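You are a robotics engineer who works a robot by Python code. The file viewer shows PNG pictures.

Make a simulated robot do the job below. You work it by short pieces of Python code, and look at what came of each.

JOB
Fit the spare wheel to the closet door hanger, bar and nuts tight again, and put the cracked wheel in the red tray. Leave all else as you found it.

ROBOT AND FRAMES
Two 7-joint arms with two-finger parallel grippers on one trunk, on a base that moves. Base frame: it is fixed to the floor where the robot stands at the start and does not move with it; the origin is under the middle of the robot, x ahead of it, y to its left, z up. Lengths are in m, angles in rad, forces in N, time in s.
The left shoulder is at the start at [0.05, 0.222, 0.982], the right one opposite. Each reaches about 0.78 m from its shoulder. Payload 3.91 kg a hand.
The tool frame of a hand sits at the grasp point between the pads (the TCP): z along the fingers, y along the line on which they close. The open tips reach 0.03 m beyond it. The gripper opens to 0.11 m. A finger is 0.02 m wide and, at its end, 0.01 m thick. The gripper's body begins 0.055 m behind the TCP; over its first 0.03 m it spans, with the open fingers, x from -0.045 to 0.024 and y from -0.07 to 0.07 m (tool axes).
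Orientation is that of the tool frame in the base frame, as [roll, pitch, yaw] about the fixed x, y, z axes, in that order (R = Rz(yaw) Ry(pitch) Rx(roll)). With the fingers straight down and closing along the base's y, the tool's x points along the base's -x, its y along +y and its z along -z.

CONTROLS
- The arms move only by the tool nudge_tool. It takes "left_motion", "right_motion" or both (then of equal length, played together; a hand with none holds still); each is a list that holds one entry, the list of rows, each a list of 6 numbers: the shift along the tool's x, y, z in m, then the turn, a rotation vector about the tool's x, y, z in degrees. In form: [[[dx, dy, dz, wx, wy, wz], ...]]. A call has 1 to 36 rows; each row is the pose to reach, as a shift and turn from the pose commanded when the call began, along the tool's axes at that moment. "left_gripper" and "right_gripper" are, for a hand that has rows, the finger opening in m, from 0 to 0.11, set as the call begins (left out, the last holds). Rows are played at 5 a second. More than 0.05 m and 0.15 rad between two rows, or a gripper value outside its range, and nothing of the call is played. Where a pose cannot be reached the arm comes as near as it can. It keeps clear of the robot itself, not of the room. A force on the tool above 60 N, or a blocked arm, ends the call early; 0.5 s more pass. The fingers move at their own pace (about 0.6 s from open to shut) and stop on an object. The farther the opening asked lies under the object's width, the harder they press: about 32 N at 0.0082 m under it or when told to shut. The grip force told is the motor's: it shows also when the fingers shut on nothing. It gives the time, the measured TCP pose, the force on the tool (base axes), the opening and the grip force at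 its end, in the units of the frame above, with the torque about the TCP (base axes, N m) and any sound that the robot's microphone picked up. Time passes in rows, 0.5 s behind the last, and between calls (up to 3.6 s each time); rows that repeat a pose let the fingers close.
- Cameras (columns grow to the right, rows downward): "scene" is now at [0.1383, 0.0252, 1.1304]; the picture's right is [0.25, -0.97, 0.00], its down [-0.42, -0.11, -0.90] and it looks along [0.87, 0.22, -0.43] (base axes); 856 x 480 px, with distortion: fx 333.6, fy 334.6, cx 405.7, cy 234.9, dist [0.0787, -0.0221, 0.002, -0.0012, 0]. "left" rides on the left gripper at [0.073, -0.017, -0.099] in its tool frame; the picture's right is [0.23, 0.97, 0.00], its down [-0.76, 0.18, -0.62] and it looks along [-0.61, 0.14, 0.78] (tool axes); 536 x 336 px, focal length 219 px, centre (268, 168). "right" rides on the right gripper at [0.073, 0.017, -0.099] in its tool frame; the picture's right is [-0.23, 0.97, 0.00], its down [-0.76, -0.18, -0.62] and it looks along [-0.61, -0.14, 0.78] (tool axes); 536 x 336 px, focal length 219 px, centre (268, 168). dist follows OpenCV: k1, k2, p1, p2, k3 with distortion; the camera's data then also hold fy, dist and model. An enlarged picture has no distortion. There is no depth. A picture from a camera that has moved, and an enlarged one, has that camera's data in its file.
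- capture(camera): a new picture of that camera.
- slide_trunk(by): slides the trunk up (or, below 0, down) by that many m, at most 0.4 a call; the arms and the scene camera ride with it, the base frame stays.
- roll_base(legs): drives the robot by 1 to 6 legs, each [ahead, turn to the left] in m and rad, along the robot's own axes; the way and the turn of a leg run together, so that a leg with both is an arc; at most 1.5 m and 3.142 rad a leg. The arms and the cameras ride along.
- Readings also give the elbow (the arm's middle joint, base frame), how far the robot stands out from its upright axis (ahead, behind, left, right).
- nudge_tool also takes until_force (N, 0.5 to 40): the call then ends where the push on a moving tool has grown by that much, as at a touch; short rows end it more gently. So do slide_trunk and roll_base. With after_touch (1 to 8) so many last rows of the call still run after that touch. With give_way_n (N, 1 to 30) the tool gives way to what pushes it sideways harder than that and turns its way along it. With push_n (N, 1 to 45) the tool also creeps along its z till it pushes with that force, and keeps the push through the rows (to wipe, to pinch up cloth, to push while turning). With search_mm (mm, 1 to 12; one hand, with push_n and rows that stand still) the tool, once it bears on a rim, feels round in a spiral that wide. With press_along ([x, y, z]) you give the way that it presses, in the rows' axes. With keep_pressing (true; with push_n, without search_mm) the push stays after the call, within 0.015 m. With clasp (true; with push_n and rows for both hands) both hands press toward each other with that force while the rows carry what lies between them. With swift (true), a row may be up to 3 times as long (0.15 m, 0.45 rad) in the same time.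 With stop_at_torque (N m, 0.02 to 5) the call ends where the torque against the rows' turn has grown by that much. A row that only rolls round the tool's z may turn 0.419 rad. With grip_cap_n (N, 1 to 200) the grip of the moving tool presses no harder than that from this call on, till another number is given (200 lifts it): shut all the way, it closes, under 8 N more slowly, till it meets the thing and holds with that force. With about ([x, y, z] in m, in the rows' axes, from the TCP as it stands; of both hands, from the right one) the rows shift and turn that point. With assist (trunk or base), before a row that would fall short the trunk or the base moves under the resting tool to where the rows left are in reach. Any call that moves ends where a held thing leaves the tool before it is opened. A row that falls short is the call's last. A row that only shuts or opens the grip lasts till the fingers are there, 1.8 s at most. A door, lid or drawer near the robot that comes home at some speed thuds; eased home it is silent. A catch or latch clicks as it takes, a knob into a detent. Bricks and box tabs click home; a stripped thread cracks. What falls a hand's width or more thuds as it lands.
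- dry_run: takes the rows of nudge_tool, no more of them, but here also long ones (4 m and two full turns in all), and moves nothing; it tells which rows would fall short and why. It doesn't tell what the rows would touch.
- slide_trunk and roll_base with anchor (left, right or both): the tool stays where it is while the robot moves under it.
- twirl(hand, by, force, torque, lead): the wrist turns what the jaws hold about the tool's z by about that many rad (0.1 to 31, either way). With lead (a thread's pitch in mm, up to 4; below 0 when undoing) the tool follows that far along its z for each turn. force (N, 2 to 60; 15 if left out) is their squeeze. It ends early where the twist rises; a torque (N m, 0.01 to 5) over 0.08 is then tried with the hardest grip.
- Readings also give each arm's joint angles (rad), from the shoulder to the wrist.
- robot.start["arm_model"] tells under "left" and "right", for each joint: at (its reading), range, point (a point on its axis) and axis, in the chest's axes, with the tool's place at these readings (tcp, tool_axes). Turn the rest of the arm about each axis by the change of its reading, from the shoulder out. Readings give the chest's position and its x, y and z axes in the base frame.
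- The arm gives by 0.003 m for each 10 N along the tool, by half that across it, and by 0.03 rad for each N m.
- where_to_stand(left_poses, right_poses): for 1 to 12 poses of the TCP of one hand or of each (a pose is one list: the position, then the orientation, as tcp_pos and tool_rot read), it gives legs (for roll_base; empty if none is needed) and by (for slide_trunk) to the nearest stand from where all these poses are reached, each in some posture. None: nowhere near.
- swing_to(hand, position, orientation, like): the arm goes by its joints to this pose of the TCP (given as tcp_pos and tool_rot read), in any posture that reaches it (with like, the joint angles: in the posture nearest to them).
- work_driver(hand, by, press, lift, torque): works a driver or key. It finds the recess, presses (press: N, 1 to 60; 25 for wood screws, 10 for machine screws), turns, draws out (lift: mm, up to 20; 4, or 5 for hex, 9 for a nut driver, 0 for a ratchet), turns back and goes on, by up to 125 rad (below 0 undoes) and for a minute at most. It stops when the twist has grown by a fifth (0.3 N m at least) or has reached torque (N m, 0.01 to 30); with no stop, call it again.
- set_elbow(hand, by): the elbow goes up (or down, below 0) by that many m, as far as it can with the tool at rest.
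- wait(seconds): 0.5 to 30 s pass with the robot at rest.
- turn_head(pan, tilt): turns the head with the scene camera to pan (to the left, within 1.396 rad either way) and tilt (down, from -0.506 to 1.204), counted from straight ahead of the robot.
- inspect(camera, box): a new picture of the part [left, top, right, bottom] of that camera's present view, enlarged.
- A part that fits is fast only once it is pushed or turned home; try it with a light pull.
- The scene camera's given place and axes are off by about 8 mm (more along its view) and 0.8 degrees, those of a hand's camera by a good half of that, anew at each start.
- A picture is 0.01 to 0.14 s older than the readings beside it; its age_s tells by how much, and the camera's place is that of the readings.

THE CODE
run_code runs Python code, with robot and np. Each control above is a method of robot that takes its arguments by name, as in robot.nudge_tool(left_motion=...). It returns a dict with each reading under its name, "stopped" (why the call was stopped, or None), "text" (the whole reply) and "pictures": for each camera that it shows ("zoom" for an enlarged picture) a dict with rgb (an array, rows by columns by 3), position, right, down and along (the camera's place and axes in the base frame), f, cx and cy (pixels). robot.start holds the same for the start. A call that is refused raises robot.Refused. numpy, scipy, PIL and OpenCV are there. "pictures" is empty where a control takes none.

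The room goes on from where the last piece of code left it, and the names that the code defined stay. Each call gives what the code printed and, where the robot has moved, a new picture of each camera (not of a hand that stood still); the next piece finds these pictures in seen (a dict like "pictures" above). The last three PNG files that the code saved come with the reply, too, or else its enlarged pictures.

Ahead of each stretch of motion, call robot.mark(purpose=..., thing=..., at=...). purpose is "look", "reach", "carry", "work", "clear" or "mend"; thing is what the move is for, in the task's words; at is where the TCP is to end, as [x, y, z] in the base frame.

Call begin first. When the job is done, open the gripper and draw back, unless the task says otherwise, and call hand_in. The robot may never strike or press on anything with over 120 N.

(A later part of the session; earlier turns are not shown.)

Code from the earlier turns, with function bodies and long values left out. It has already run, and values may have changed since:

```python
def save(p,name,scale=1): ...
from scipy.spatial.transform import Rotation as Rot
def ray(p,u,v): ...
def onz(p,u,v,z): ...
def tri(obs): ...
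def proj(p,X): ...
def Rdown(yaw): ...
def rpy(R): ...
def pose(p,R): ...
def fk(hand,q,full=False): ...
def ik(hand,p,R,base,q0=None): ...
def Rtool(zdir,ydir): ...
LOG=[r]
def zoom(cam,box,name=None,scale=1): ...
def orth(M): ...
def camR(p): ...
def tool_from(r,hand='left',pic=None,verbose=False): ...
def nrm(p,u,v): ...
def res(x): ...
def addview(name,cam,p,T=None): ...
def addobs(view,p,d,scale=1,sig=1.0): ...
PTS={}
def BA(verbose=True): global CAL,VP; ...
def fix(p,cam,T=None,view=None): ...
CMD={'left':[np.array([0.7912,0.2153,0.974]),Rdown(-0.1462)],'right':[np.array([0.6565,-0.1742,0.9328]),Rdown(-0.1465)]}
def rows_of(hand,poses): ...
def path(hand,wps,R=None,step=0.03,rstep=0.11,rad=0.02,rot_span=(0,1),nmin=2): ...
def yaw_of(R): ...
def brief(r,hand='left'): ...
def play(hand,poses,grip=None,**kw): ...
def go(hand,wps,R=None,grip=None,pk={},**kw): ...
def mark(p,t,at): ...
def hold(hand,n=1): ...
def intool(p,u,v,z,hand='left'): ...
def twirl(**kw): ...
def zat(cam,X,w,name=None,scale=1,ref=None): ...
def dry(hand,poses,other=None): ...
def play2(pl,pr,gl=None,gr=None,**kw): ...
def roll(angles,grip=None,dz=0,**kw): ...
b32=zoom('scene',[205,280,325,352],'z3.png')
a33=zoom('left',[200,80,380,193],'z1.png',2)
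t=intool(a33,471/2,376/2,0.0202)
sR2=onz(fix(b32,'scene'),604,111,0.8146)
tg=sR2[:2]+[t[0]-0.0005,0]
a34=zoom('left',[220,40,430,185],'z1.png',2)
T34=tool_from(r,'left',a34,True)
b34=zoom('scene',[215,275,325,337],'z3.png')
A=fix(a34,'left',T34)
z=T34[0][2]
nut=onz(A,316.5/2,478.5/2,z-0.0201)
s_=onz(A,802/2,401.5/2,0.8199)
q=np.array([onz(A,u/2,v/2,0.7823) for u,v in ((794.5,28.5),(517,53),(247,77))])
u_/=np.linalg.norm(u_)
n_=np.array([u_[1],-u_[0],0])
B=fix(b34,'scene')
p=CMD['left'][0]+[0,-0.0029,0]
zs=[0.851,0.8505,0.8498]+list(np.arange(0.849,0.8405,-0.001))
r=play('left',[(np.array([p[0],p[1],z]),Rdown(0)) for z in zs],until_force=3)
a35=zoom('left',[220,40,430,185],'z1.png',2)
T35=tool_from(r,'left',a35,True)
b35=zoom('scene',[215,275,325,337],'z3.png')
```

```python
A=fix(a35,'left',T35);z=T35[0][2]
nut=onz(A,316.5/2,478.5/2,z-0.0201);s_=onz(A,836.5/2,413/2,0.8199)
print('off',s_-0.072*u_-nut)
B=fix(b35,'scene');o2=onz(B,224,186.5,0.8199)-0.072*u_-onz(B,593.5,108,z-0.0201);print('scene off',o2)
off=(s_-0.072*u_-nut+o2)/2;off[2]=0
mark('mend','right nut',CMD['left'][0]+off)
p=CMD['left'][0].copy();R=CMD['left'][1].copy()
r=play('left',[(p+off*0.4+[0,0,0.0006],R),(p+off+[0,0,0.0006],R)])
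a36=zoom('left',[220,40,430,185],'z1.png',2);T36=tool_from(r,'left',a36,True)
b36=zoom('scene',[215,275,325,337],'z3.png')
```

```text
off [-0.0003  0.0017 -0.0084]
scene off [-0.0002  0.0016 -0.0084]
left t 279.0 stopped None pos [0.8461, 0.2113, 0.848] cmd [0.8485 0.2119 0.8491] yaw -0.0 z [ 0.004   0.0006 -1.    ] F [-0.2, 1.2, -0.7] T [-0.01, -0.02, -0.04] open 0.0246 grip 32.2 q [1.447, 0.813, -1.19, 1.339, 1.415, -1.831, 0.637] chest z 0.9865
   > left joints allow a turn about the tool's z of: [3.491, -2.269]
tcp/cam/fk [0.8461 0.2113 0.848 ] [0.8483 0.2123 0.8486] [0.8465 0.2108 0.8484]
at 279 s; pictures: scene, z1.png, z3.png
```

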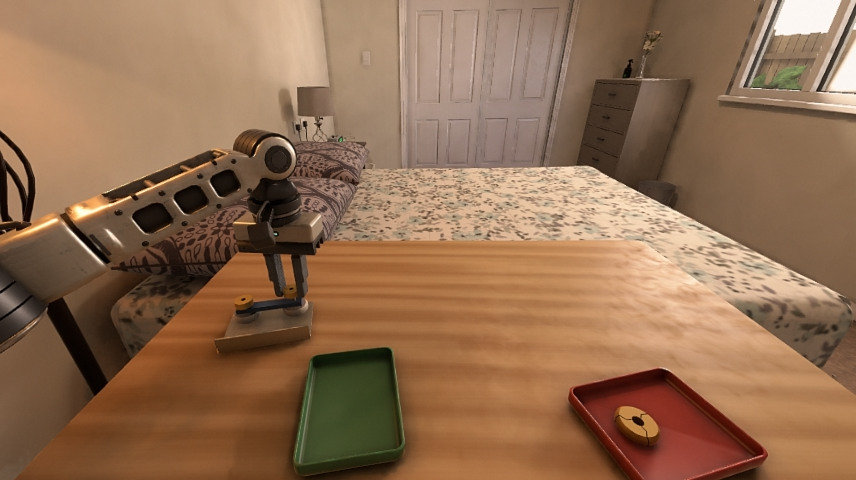

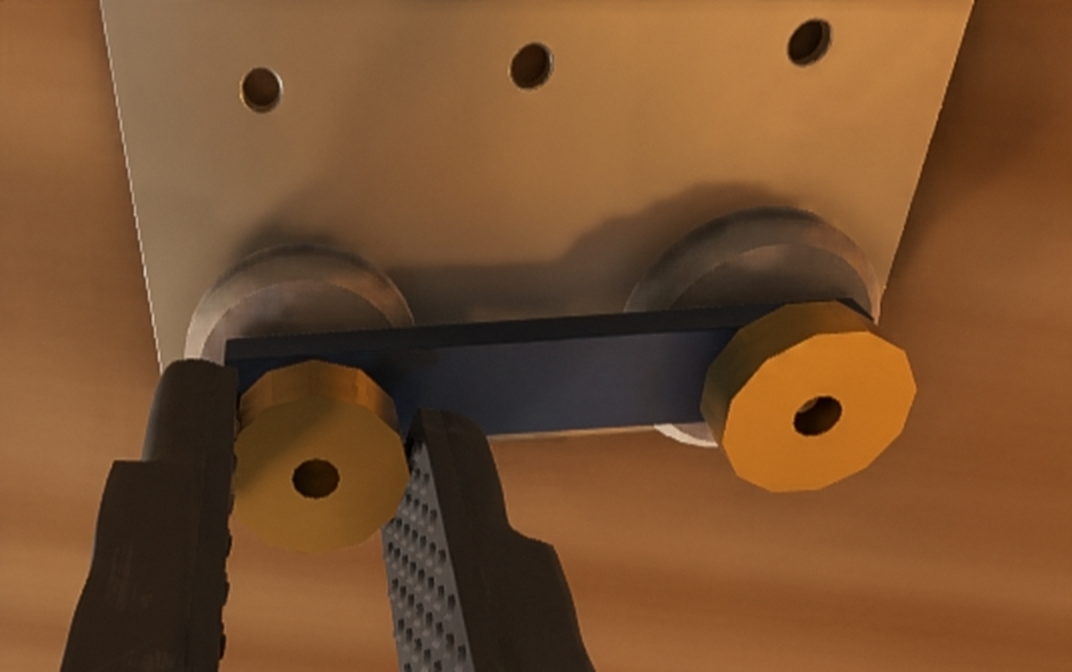

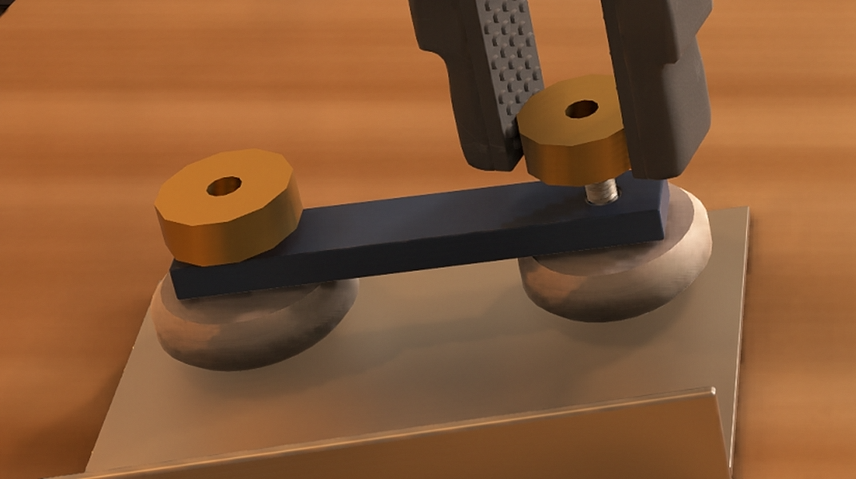

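```python
A=fix(a36,'left',T36);z=T36[0][2]
o1=onz(A,817.5/2,416/2,0.8199)-0.072*u_-onz(A,316.5/2,478.5/2,z-0.0201)
B=fix(b36,'scene');o2=onz(B,224,186.5,0.8199)-0.072*u_-onz(B,581.5,109,z-0.0201);print(o1,o2)
off=(o1+o2)/2;off[2]=0
p=CMD['left'][0]+off*0.7;R=CMD['left'][1].copy()
mark('carry','right nut',[p[0],p[1],0.844])
r=play('left',[(np.array([p[0],p[1],z]),R) for z in np.arange(0.8485,0.8400,-0.001)],until_force=3.5)
a37=zoom('left',[220,40,430,185],'z1.png',2);T37=tool_from(r,'left',a37,True)
b37=zoom('scene',[215,275,325,337],'z3.png')
```

```text
[ 0.0006 -0.0007 -0.0083] [ 0.0003 -0.0008 -0.0083]
left t 281.3 stopped stopped in row 9 (left hand): the force on the tool changed by as much as was asked; the commanded pose now lies on the row's line, as far along as the tool got pos [0.8484, 0.2106, 0.8438] cmd [0.8484 0.2106 0.8438] yaw -0.0 z [ 0.002   0.0016 -1.    ] F [0.3, -1.0, -0.3] T [0.04, -0.01, -0.01] open 0.0246 grip 32.5 q [1.438, 0.808, -1.192, 1.335, 1.41, -1.822, 0.635] chest z 0.9865
   > left joints allow a turn about the tool's z of: [3.491, -2.443]
   > stopped in row 9 (left hand): the force on the tool changed by as much as was asked; the commanded pose now lies on the row's line, as far along as the tool got
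tcp/cam/fk [0.8484 0.2106 0.8438] [0.848  0.2106 0.8439] [0.8474 0.2091 0.8434]
at 281 s; pictures: scene, left, z1.png, z3.png
```

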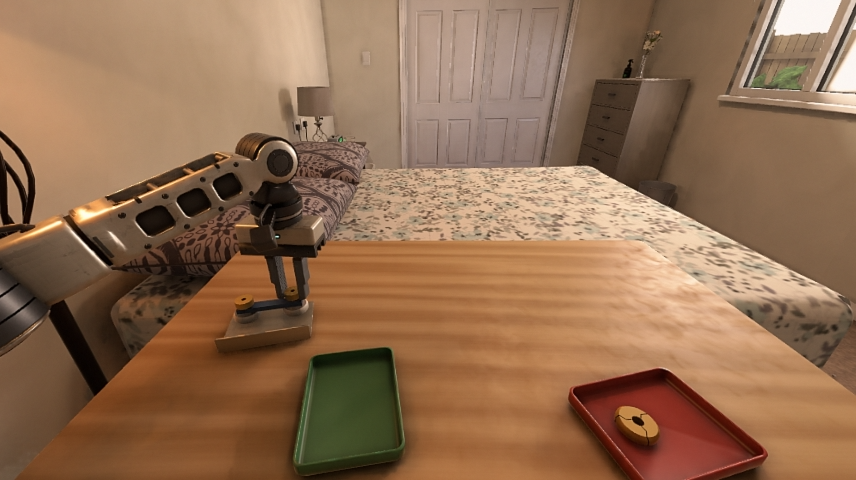

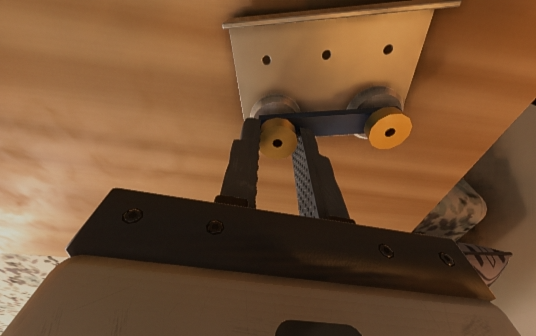

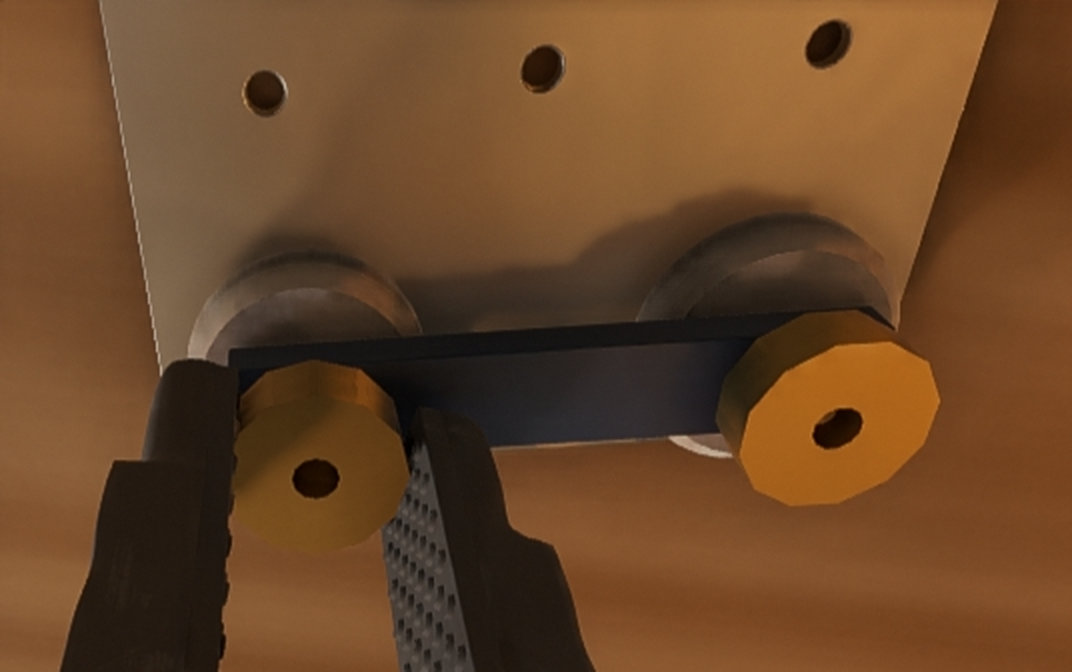

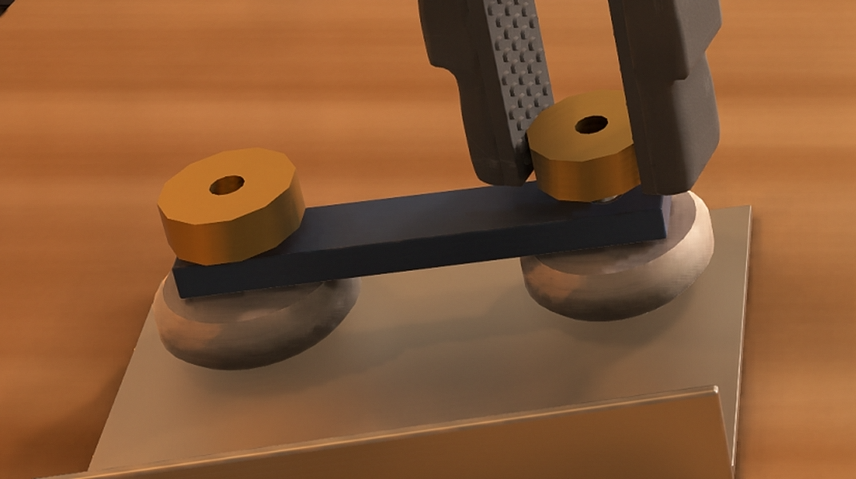

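```python
mark('work','right nut',[*CMD['left'][0][:2],0.840])
r=twirl(by=21.98,lead=1.0,force=15)
a38=zoom('left',[200,80,380,193],'z1.png',2);T38=tool_from(r,'left',a38)
b38=zoom('scene',[205,280,325,352],'z3.png')
```

```text
tcp/cam/fk [0.8461 0.2114 0.8413] [0.8472 0.211  0.842 ] [0.8454 0.2103 0.841 ]
left t 326.5 stopped None pos [0.8461, 0.2114, 0.8413] cmd [0.8467 0.2112 0.8417] yaw -179.9 z [-0.005   0.0106 -0.9999] F [-0.3, -0.7, -0.3] T [-0.01, 0.0, 0.03] open 0.039 grip 0.0 q [1.293, 0.756, -0.948, 1.342, 1.253, -1.941, -2.527] chest z 0.9864
   > left_mean force: [0.18, -0.02, 0.29]
   > right_mean force: [-0.09, -0.37, -0.04]
   > fingers rolled: 21.974
   > strokes: 8
at 327 s; pictures: scene, left, z1.png, z3.png
```

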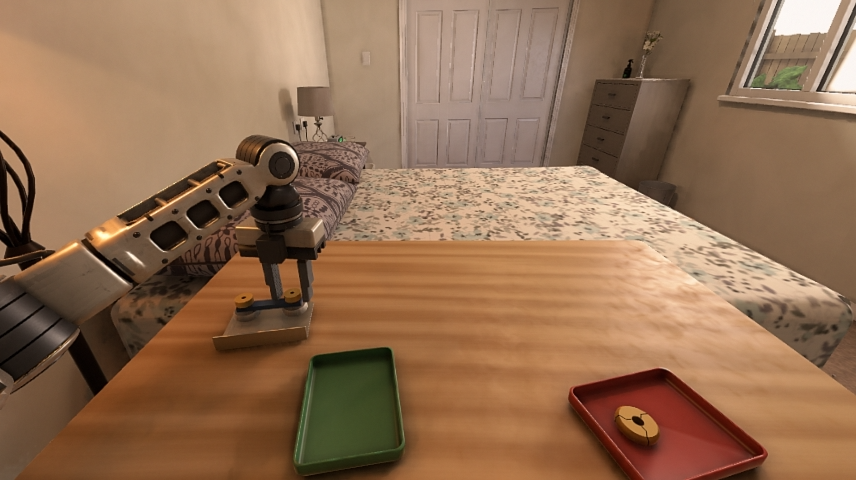

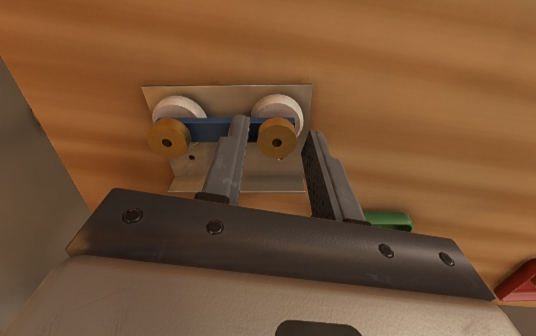

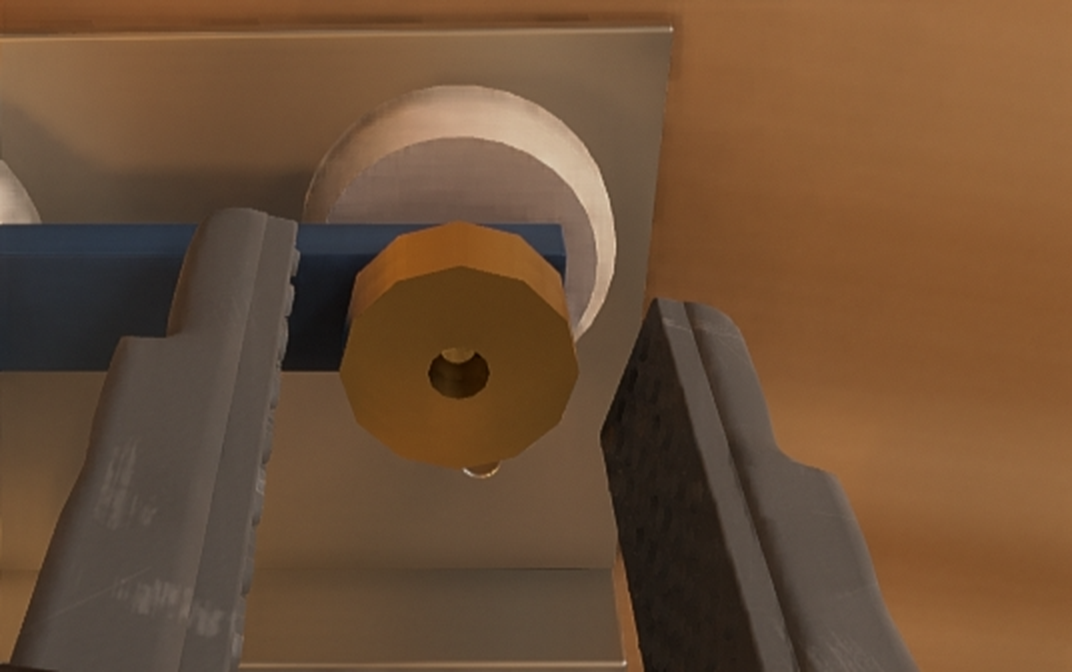

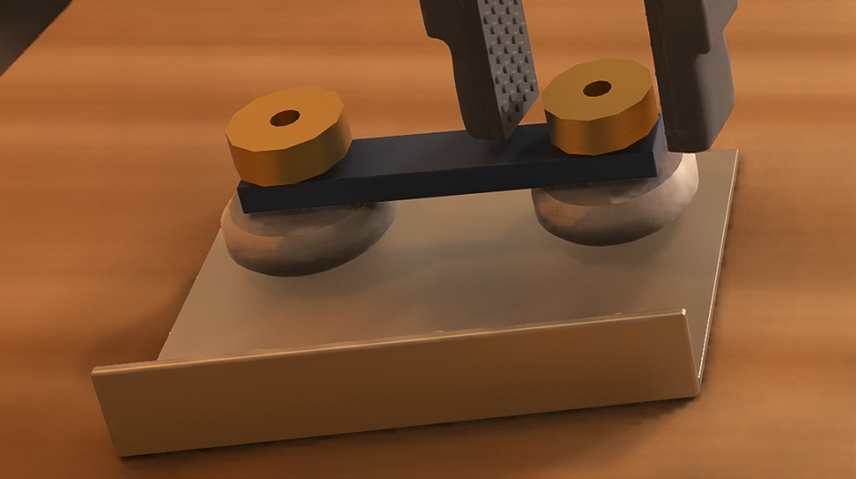

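```python
c=T38[0]+T38[1]@intool(a38,459/2,372.5/2,T38[0][2]-0.8204);print(c,onz(fix(b38,'scene'),597,88.5,0.8204))
r=roll([-8,-24,-46,-68,-90,-112,-134,-156,-178,-200,-220,-234,-240])
a39=zoom('left',[200,80,380,193],'z2.png',2)
p,R=CMD['left'];Rv=Rdown(yaw_of(R))
r=play('left',[(np.array([c[0],c[1],0.8408]),Rv)]*2,grip=0.0)
ang=[0,0,6]+list(np.arange(20,121,14.3))+list(np.arange(125,238,4.5))
r=roll(ang[:36],push_n=10,stop_at_torque=0.15)
a40=zoom('left',[200,80,380,193],'z1.png',2)
b40=zoom('scene',[205,280,325,352],'z3.png')
```

```text
[0.847  0.2117 0.8204] [0.8472 0.2117 0.8204]
left t 329.5 stopped None pos [0.8462, 0.2114, 0.8409] cmd [0.8464 0.211  0.8408] yaw 60.6 z [-0.0081  0.0092 -0.9999] F [-0.1, 0.6, 0.1] T [0.01, -0.01, 0.0] open 0.039 grip 0.1 q [1.396, 0.798, -1.131, 1.337, 1.37, -1.857, 1.689] chest z 0.9865
   > left joints allow a turn about the tool's z of: [4.712, -1.222]
left t 329.9 stopped None pos [0.8461, 0.2113, 0.8409] cmd [0.847  0.2117 0.8408] yaw 60.6 z [ 0.003   0.0041 -1.    ] F [0.1, -0.6, -0.5] T [-0.06, -0.01, 0.06] open 0.0247 grip 32.0 q [1.391, 0.805, -1.127, 1.349, 1.372, -1.847, 1.693] chest z 0.9865
   > left joints allow a turn about the tool's z of: [4.712, -1.222]
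left t 336.5 stopped stopped in row 29 (left hand): the torque grew by the amount asked; the commanded pose is now the measured one pos [0.8476, 0.2123, 0.8399] cmd [0.8478 0.2123 0.8401] yaw -134.8 z [ 0.0096  0.0046 -0.9999] F [0.4, -1.1, 0.5] T [0.08, -0.04, -0.03] open 0.0247 grip 32.3 q [1.417, 0.817, -1.173, 1.353, 1.393, -1.819, -1.716] chest z 0.9863
   > left joints allow a turn about the tool's z of: [1.222, -4.712]
   > stopped in row 29 (left hand): the torque grew by the amount asked; the commanded pose is now the measured one
at 336 s; pictures: scene, left, z2.png, z1.png, z3.png
```

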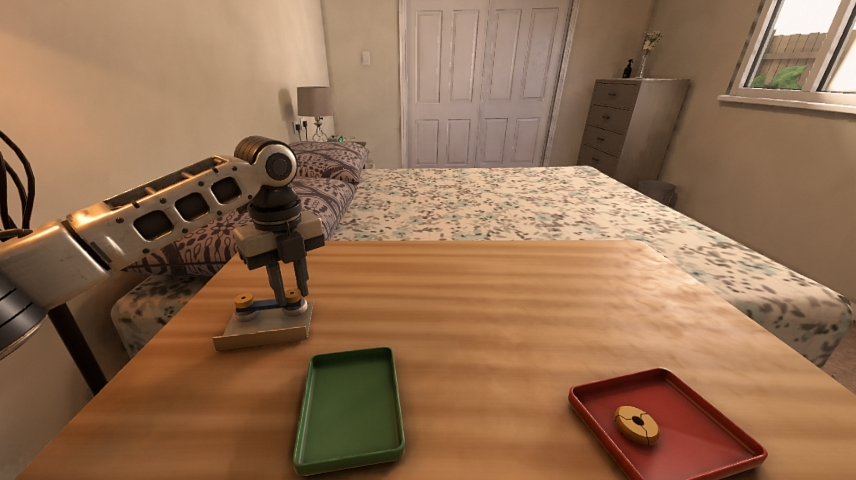

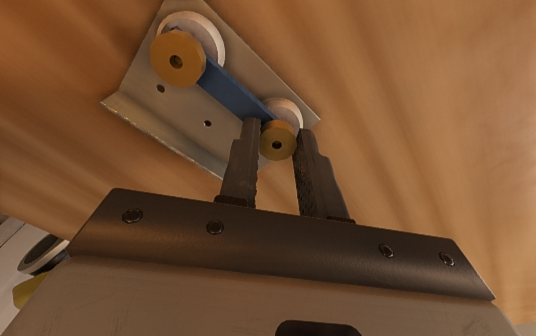

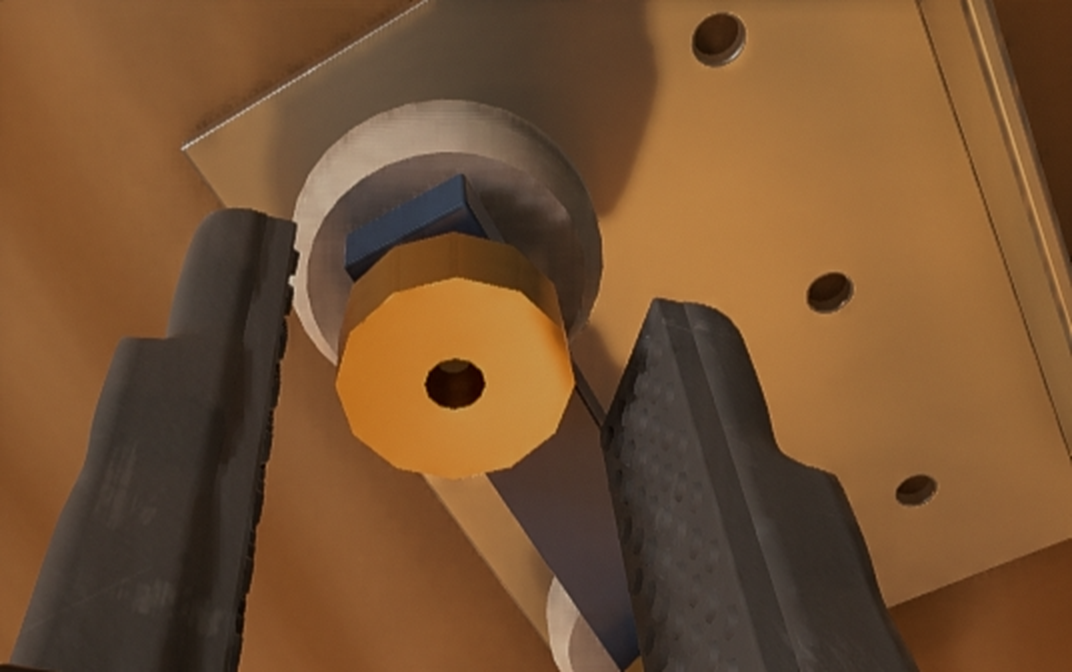

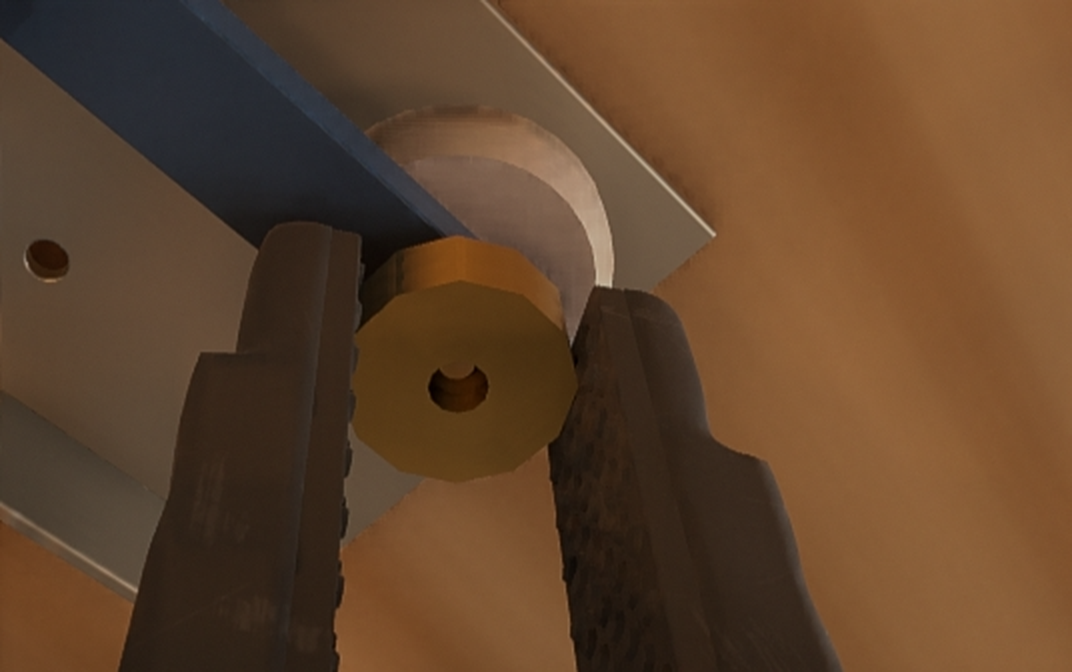

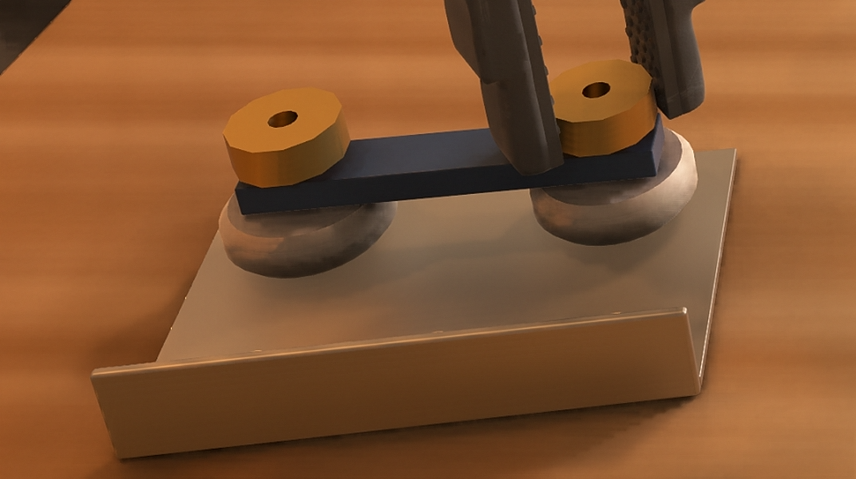

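```python
B=fix(b40,'scene');l_,r_=onz(B,283,119.5,0.8201),onz(B,596,90,0.8201);d=l_-r_;hy=np.degrees(np.arctan2(-d[0],d[1]));print(l_,r_,hy,np.linalg.norm(d))
p,R=CMD['left'];sh=PTS['Rn']-r_;sh[2]=0
mark('work','closet door hanger',p+sh)
r=go('left',[p+sh],Rot.from_euler('z',5.5-hy,degrees=True).as_matrix()@R,pk=dict(nmin=7),stop_at_torque=0.4)
b41=zoom('scene',[200,280,325,352],'z3.png')
```

```text
[0.8289 0.2813 0.8201] [0.8468 0.2117 0.8201] 14.447192663718608 0.07183531063992622
left t 338.1 stopped None pos [0.8404, 0.209, 0.8411] cmd [0.841  0.209  0.8401] yaw -143.4 z [ 0.0086  0.0019 -1.    ] F [1.2, -0.1, 1.6] T [0.08, 0.05, 0.11] open 0.0247 grip 31.8 q [1.412, 0.829, -1.171, 1.389, 1.403, -1.82, -1.84] chest z 0.9865
   > left joints allow a turn about the tool's z of: [1.047, -4.887]
at 338 s; pictures: scene, left, z3.png
```

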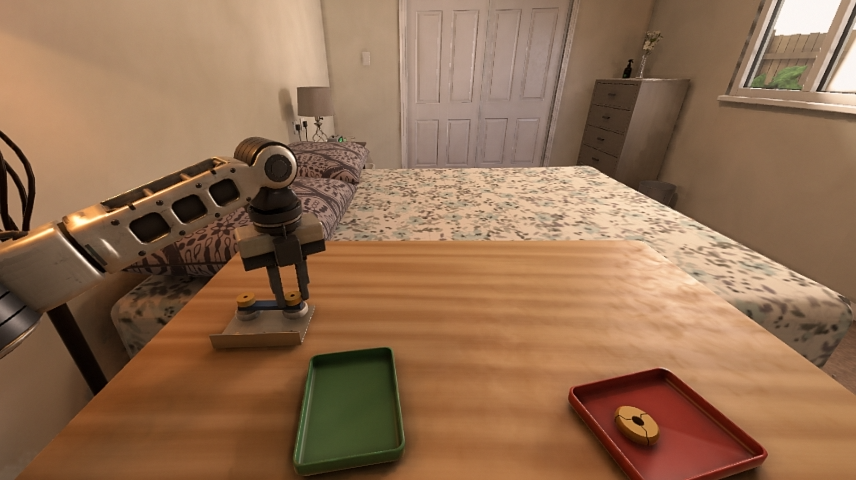

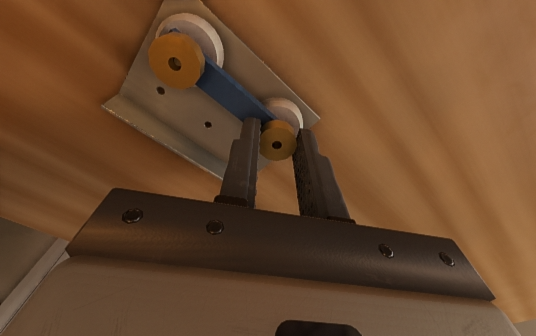

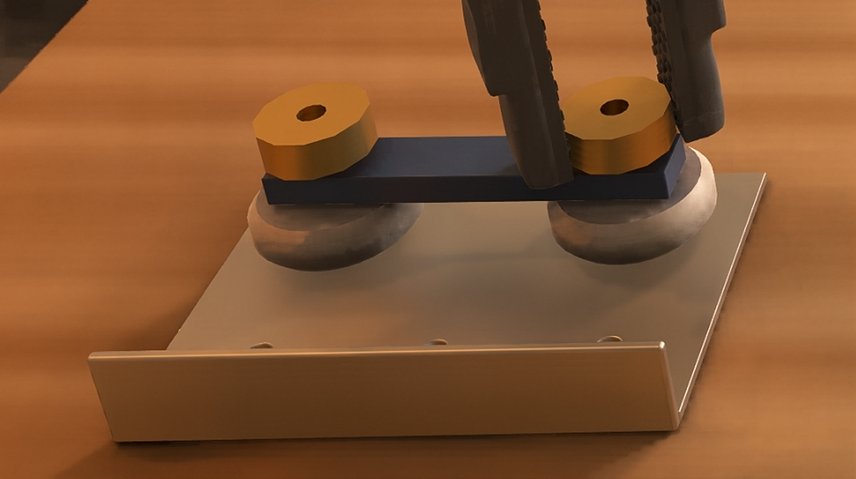

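```python
p=CMD['left'][0].copy()
mark('clear','right nut',[0.77,0.25,0.95])
r=play('left',hold('left'),grip=0.05)
r=go('left',[[p[0],p[1],0.89],[0.77,0.25,0.95]])
b42=zoom('scene',[200,280,325,352],'z1.png')
c42=zoom('scene',[560,355,780,480],'z2.png')
print([l for x in LOG for l in x['text'].splitlines() if any(w in l.lower() for w in('sound','thud','crack','click','bump'))])
```

```text
left t 338.9 stopped None pos [0.8396, 0.2084, 0.8403] cmd [0.841  0.209  0.8401] yaw -143.4 z [ 0.0086  0.0019 -1.    ] F [-0.2, -0.7, 0.8] T [-0.02, -0.02, 0.01] open 0.0497 grip 0.0 q [1.41, 0.831, -1.171, 1.395, 1.403, -1.82, -1.838] chest z 0.9864
   > left_mean force: [0.46, -0.12, 0.88]
   > right_mean force: [-0.11, -0.17, -0.09]
   > left joints allow a turn about the tool's z of: [1.047, -4.887]
left t 340.8 stopped None pos [0.7685, 0.2488, 0.9495] cmd [0.77 0.25 0.95] yaw -143.4 z [ 0.0106  0.0009 -0.9999] F [-0.6, -0.1, -0.3] T [0.01, 0.01, -0.02] open 0.0497 grip 0.0 q [1.861, 1.059, -1.454, 1.62, 1.73, -1.925, -1.761] chest z 0.9868
   > left joints allow a turn about the tool's z of: [1.222, -4.712]
[]
at 341 s; pictures: scene, left, z1.png, z2.png
```

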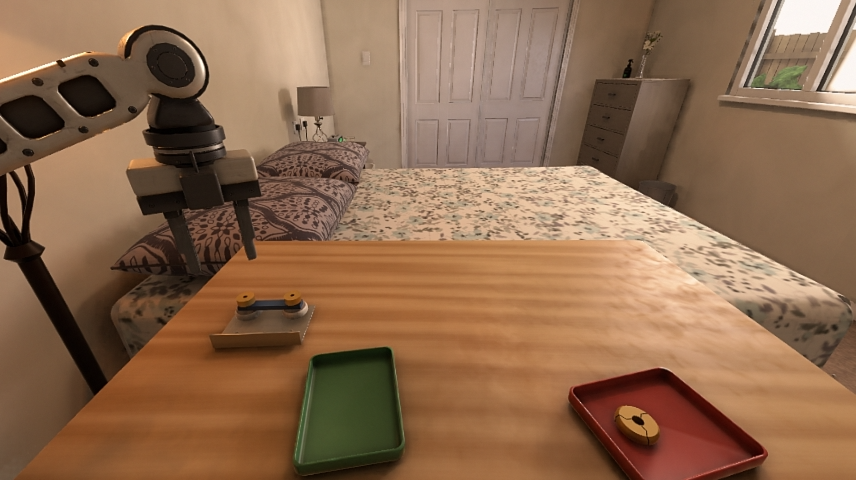

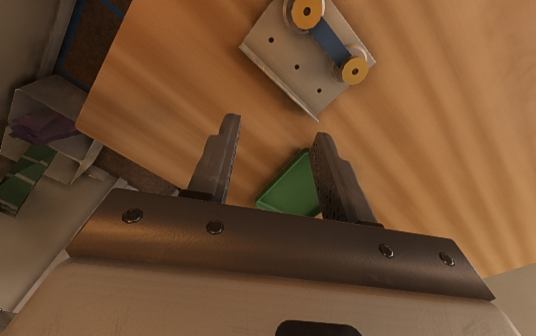

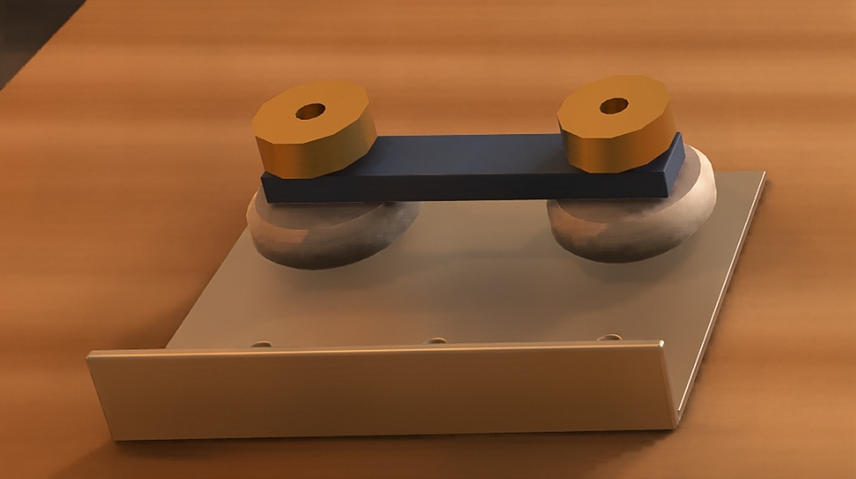

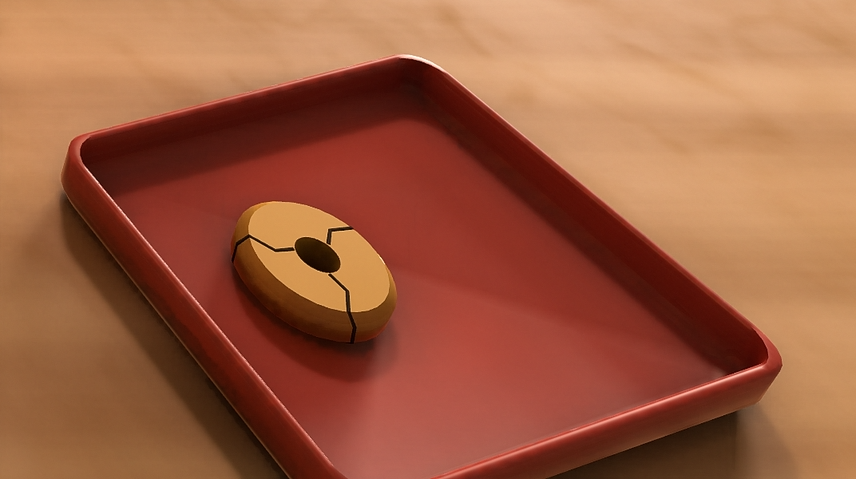

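Request:
hand_in()

```text
Handed in.
```

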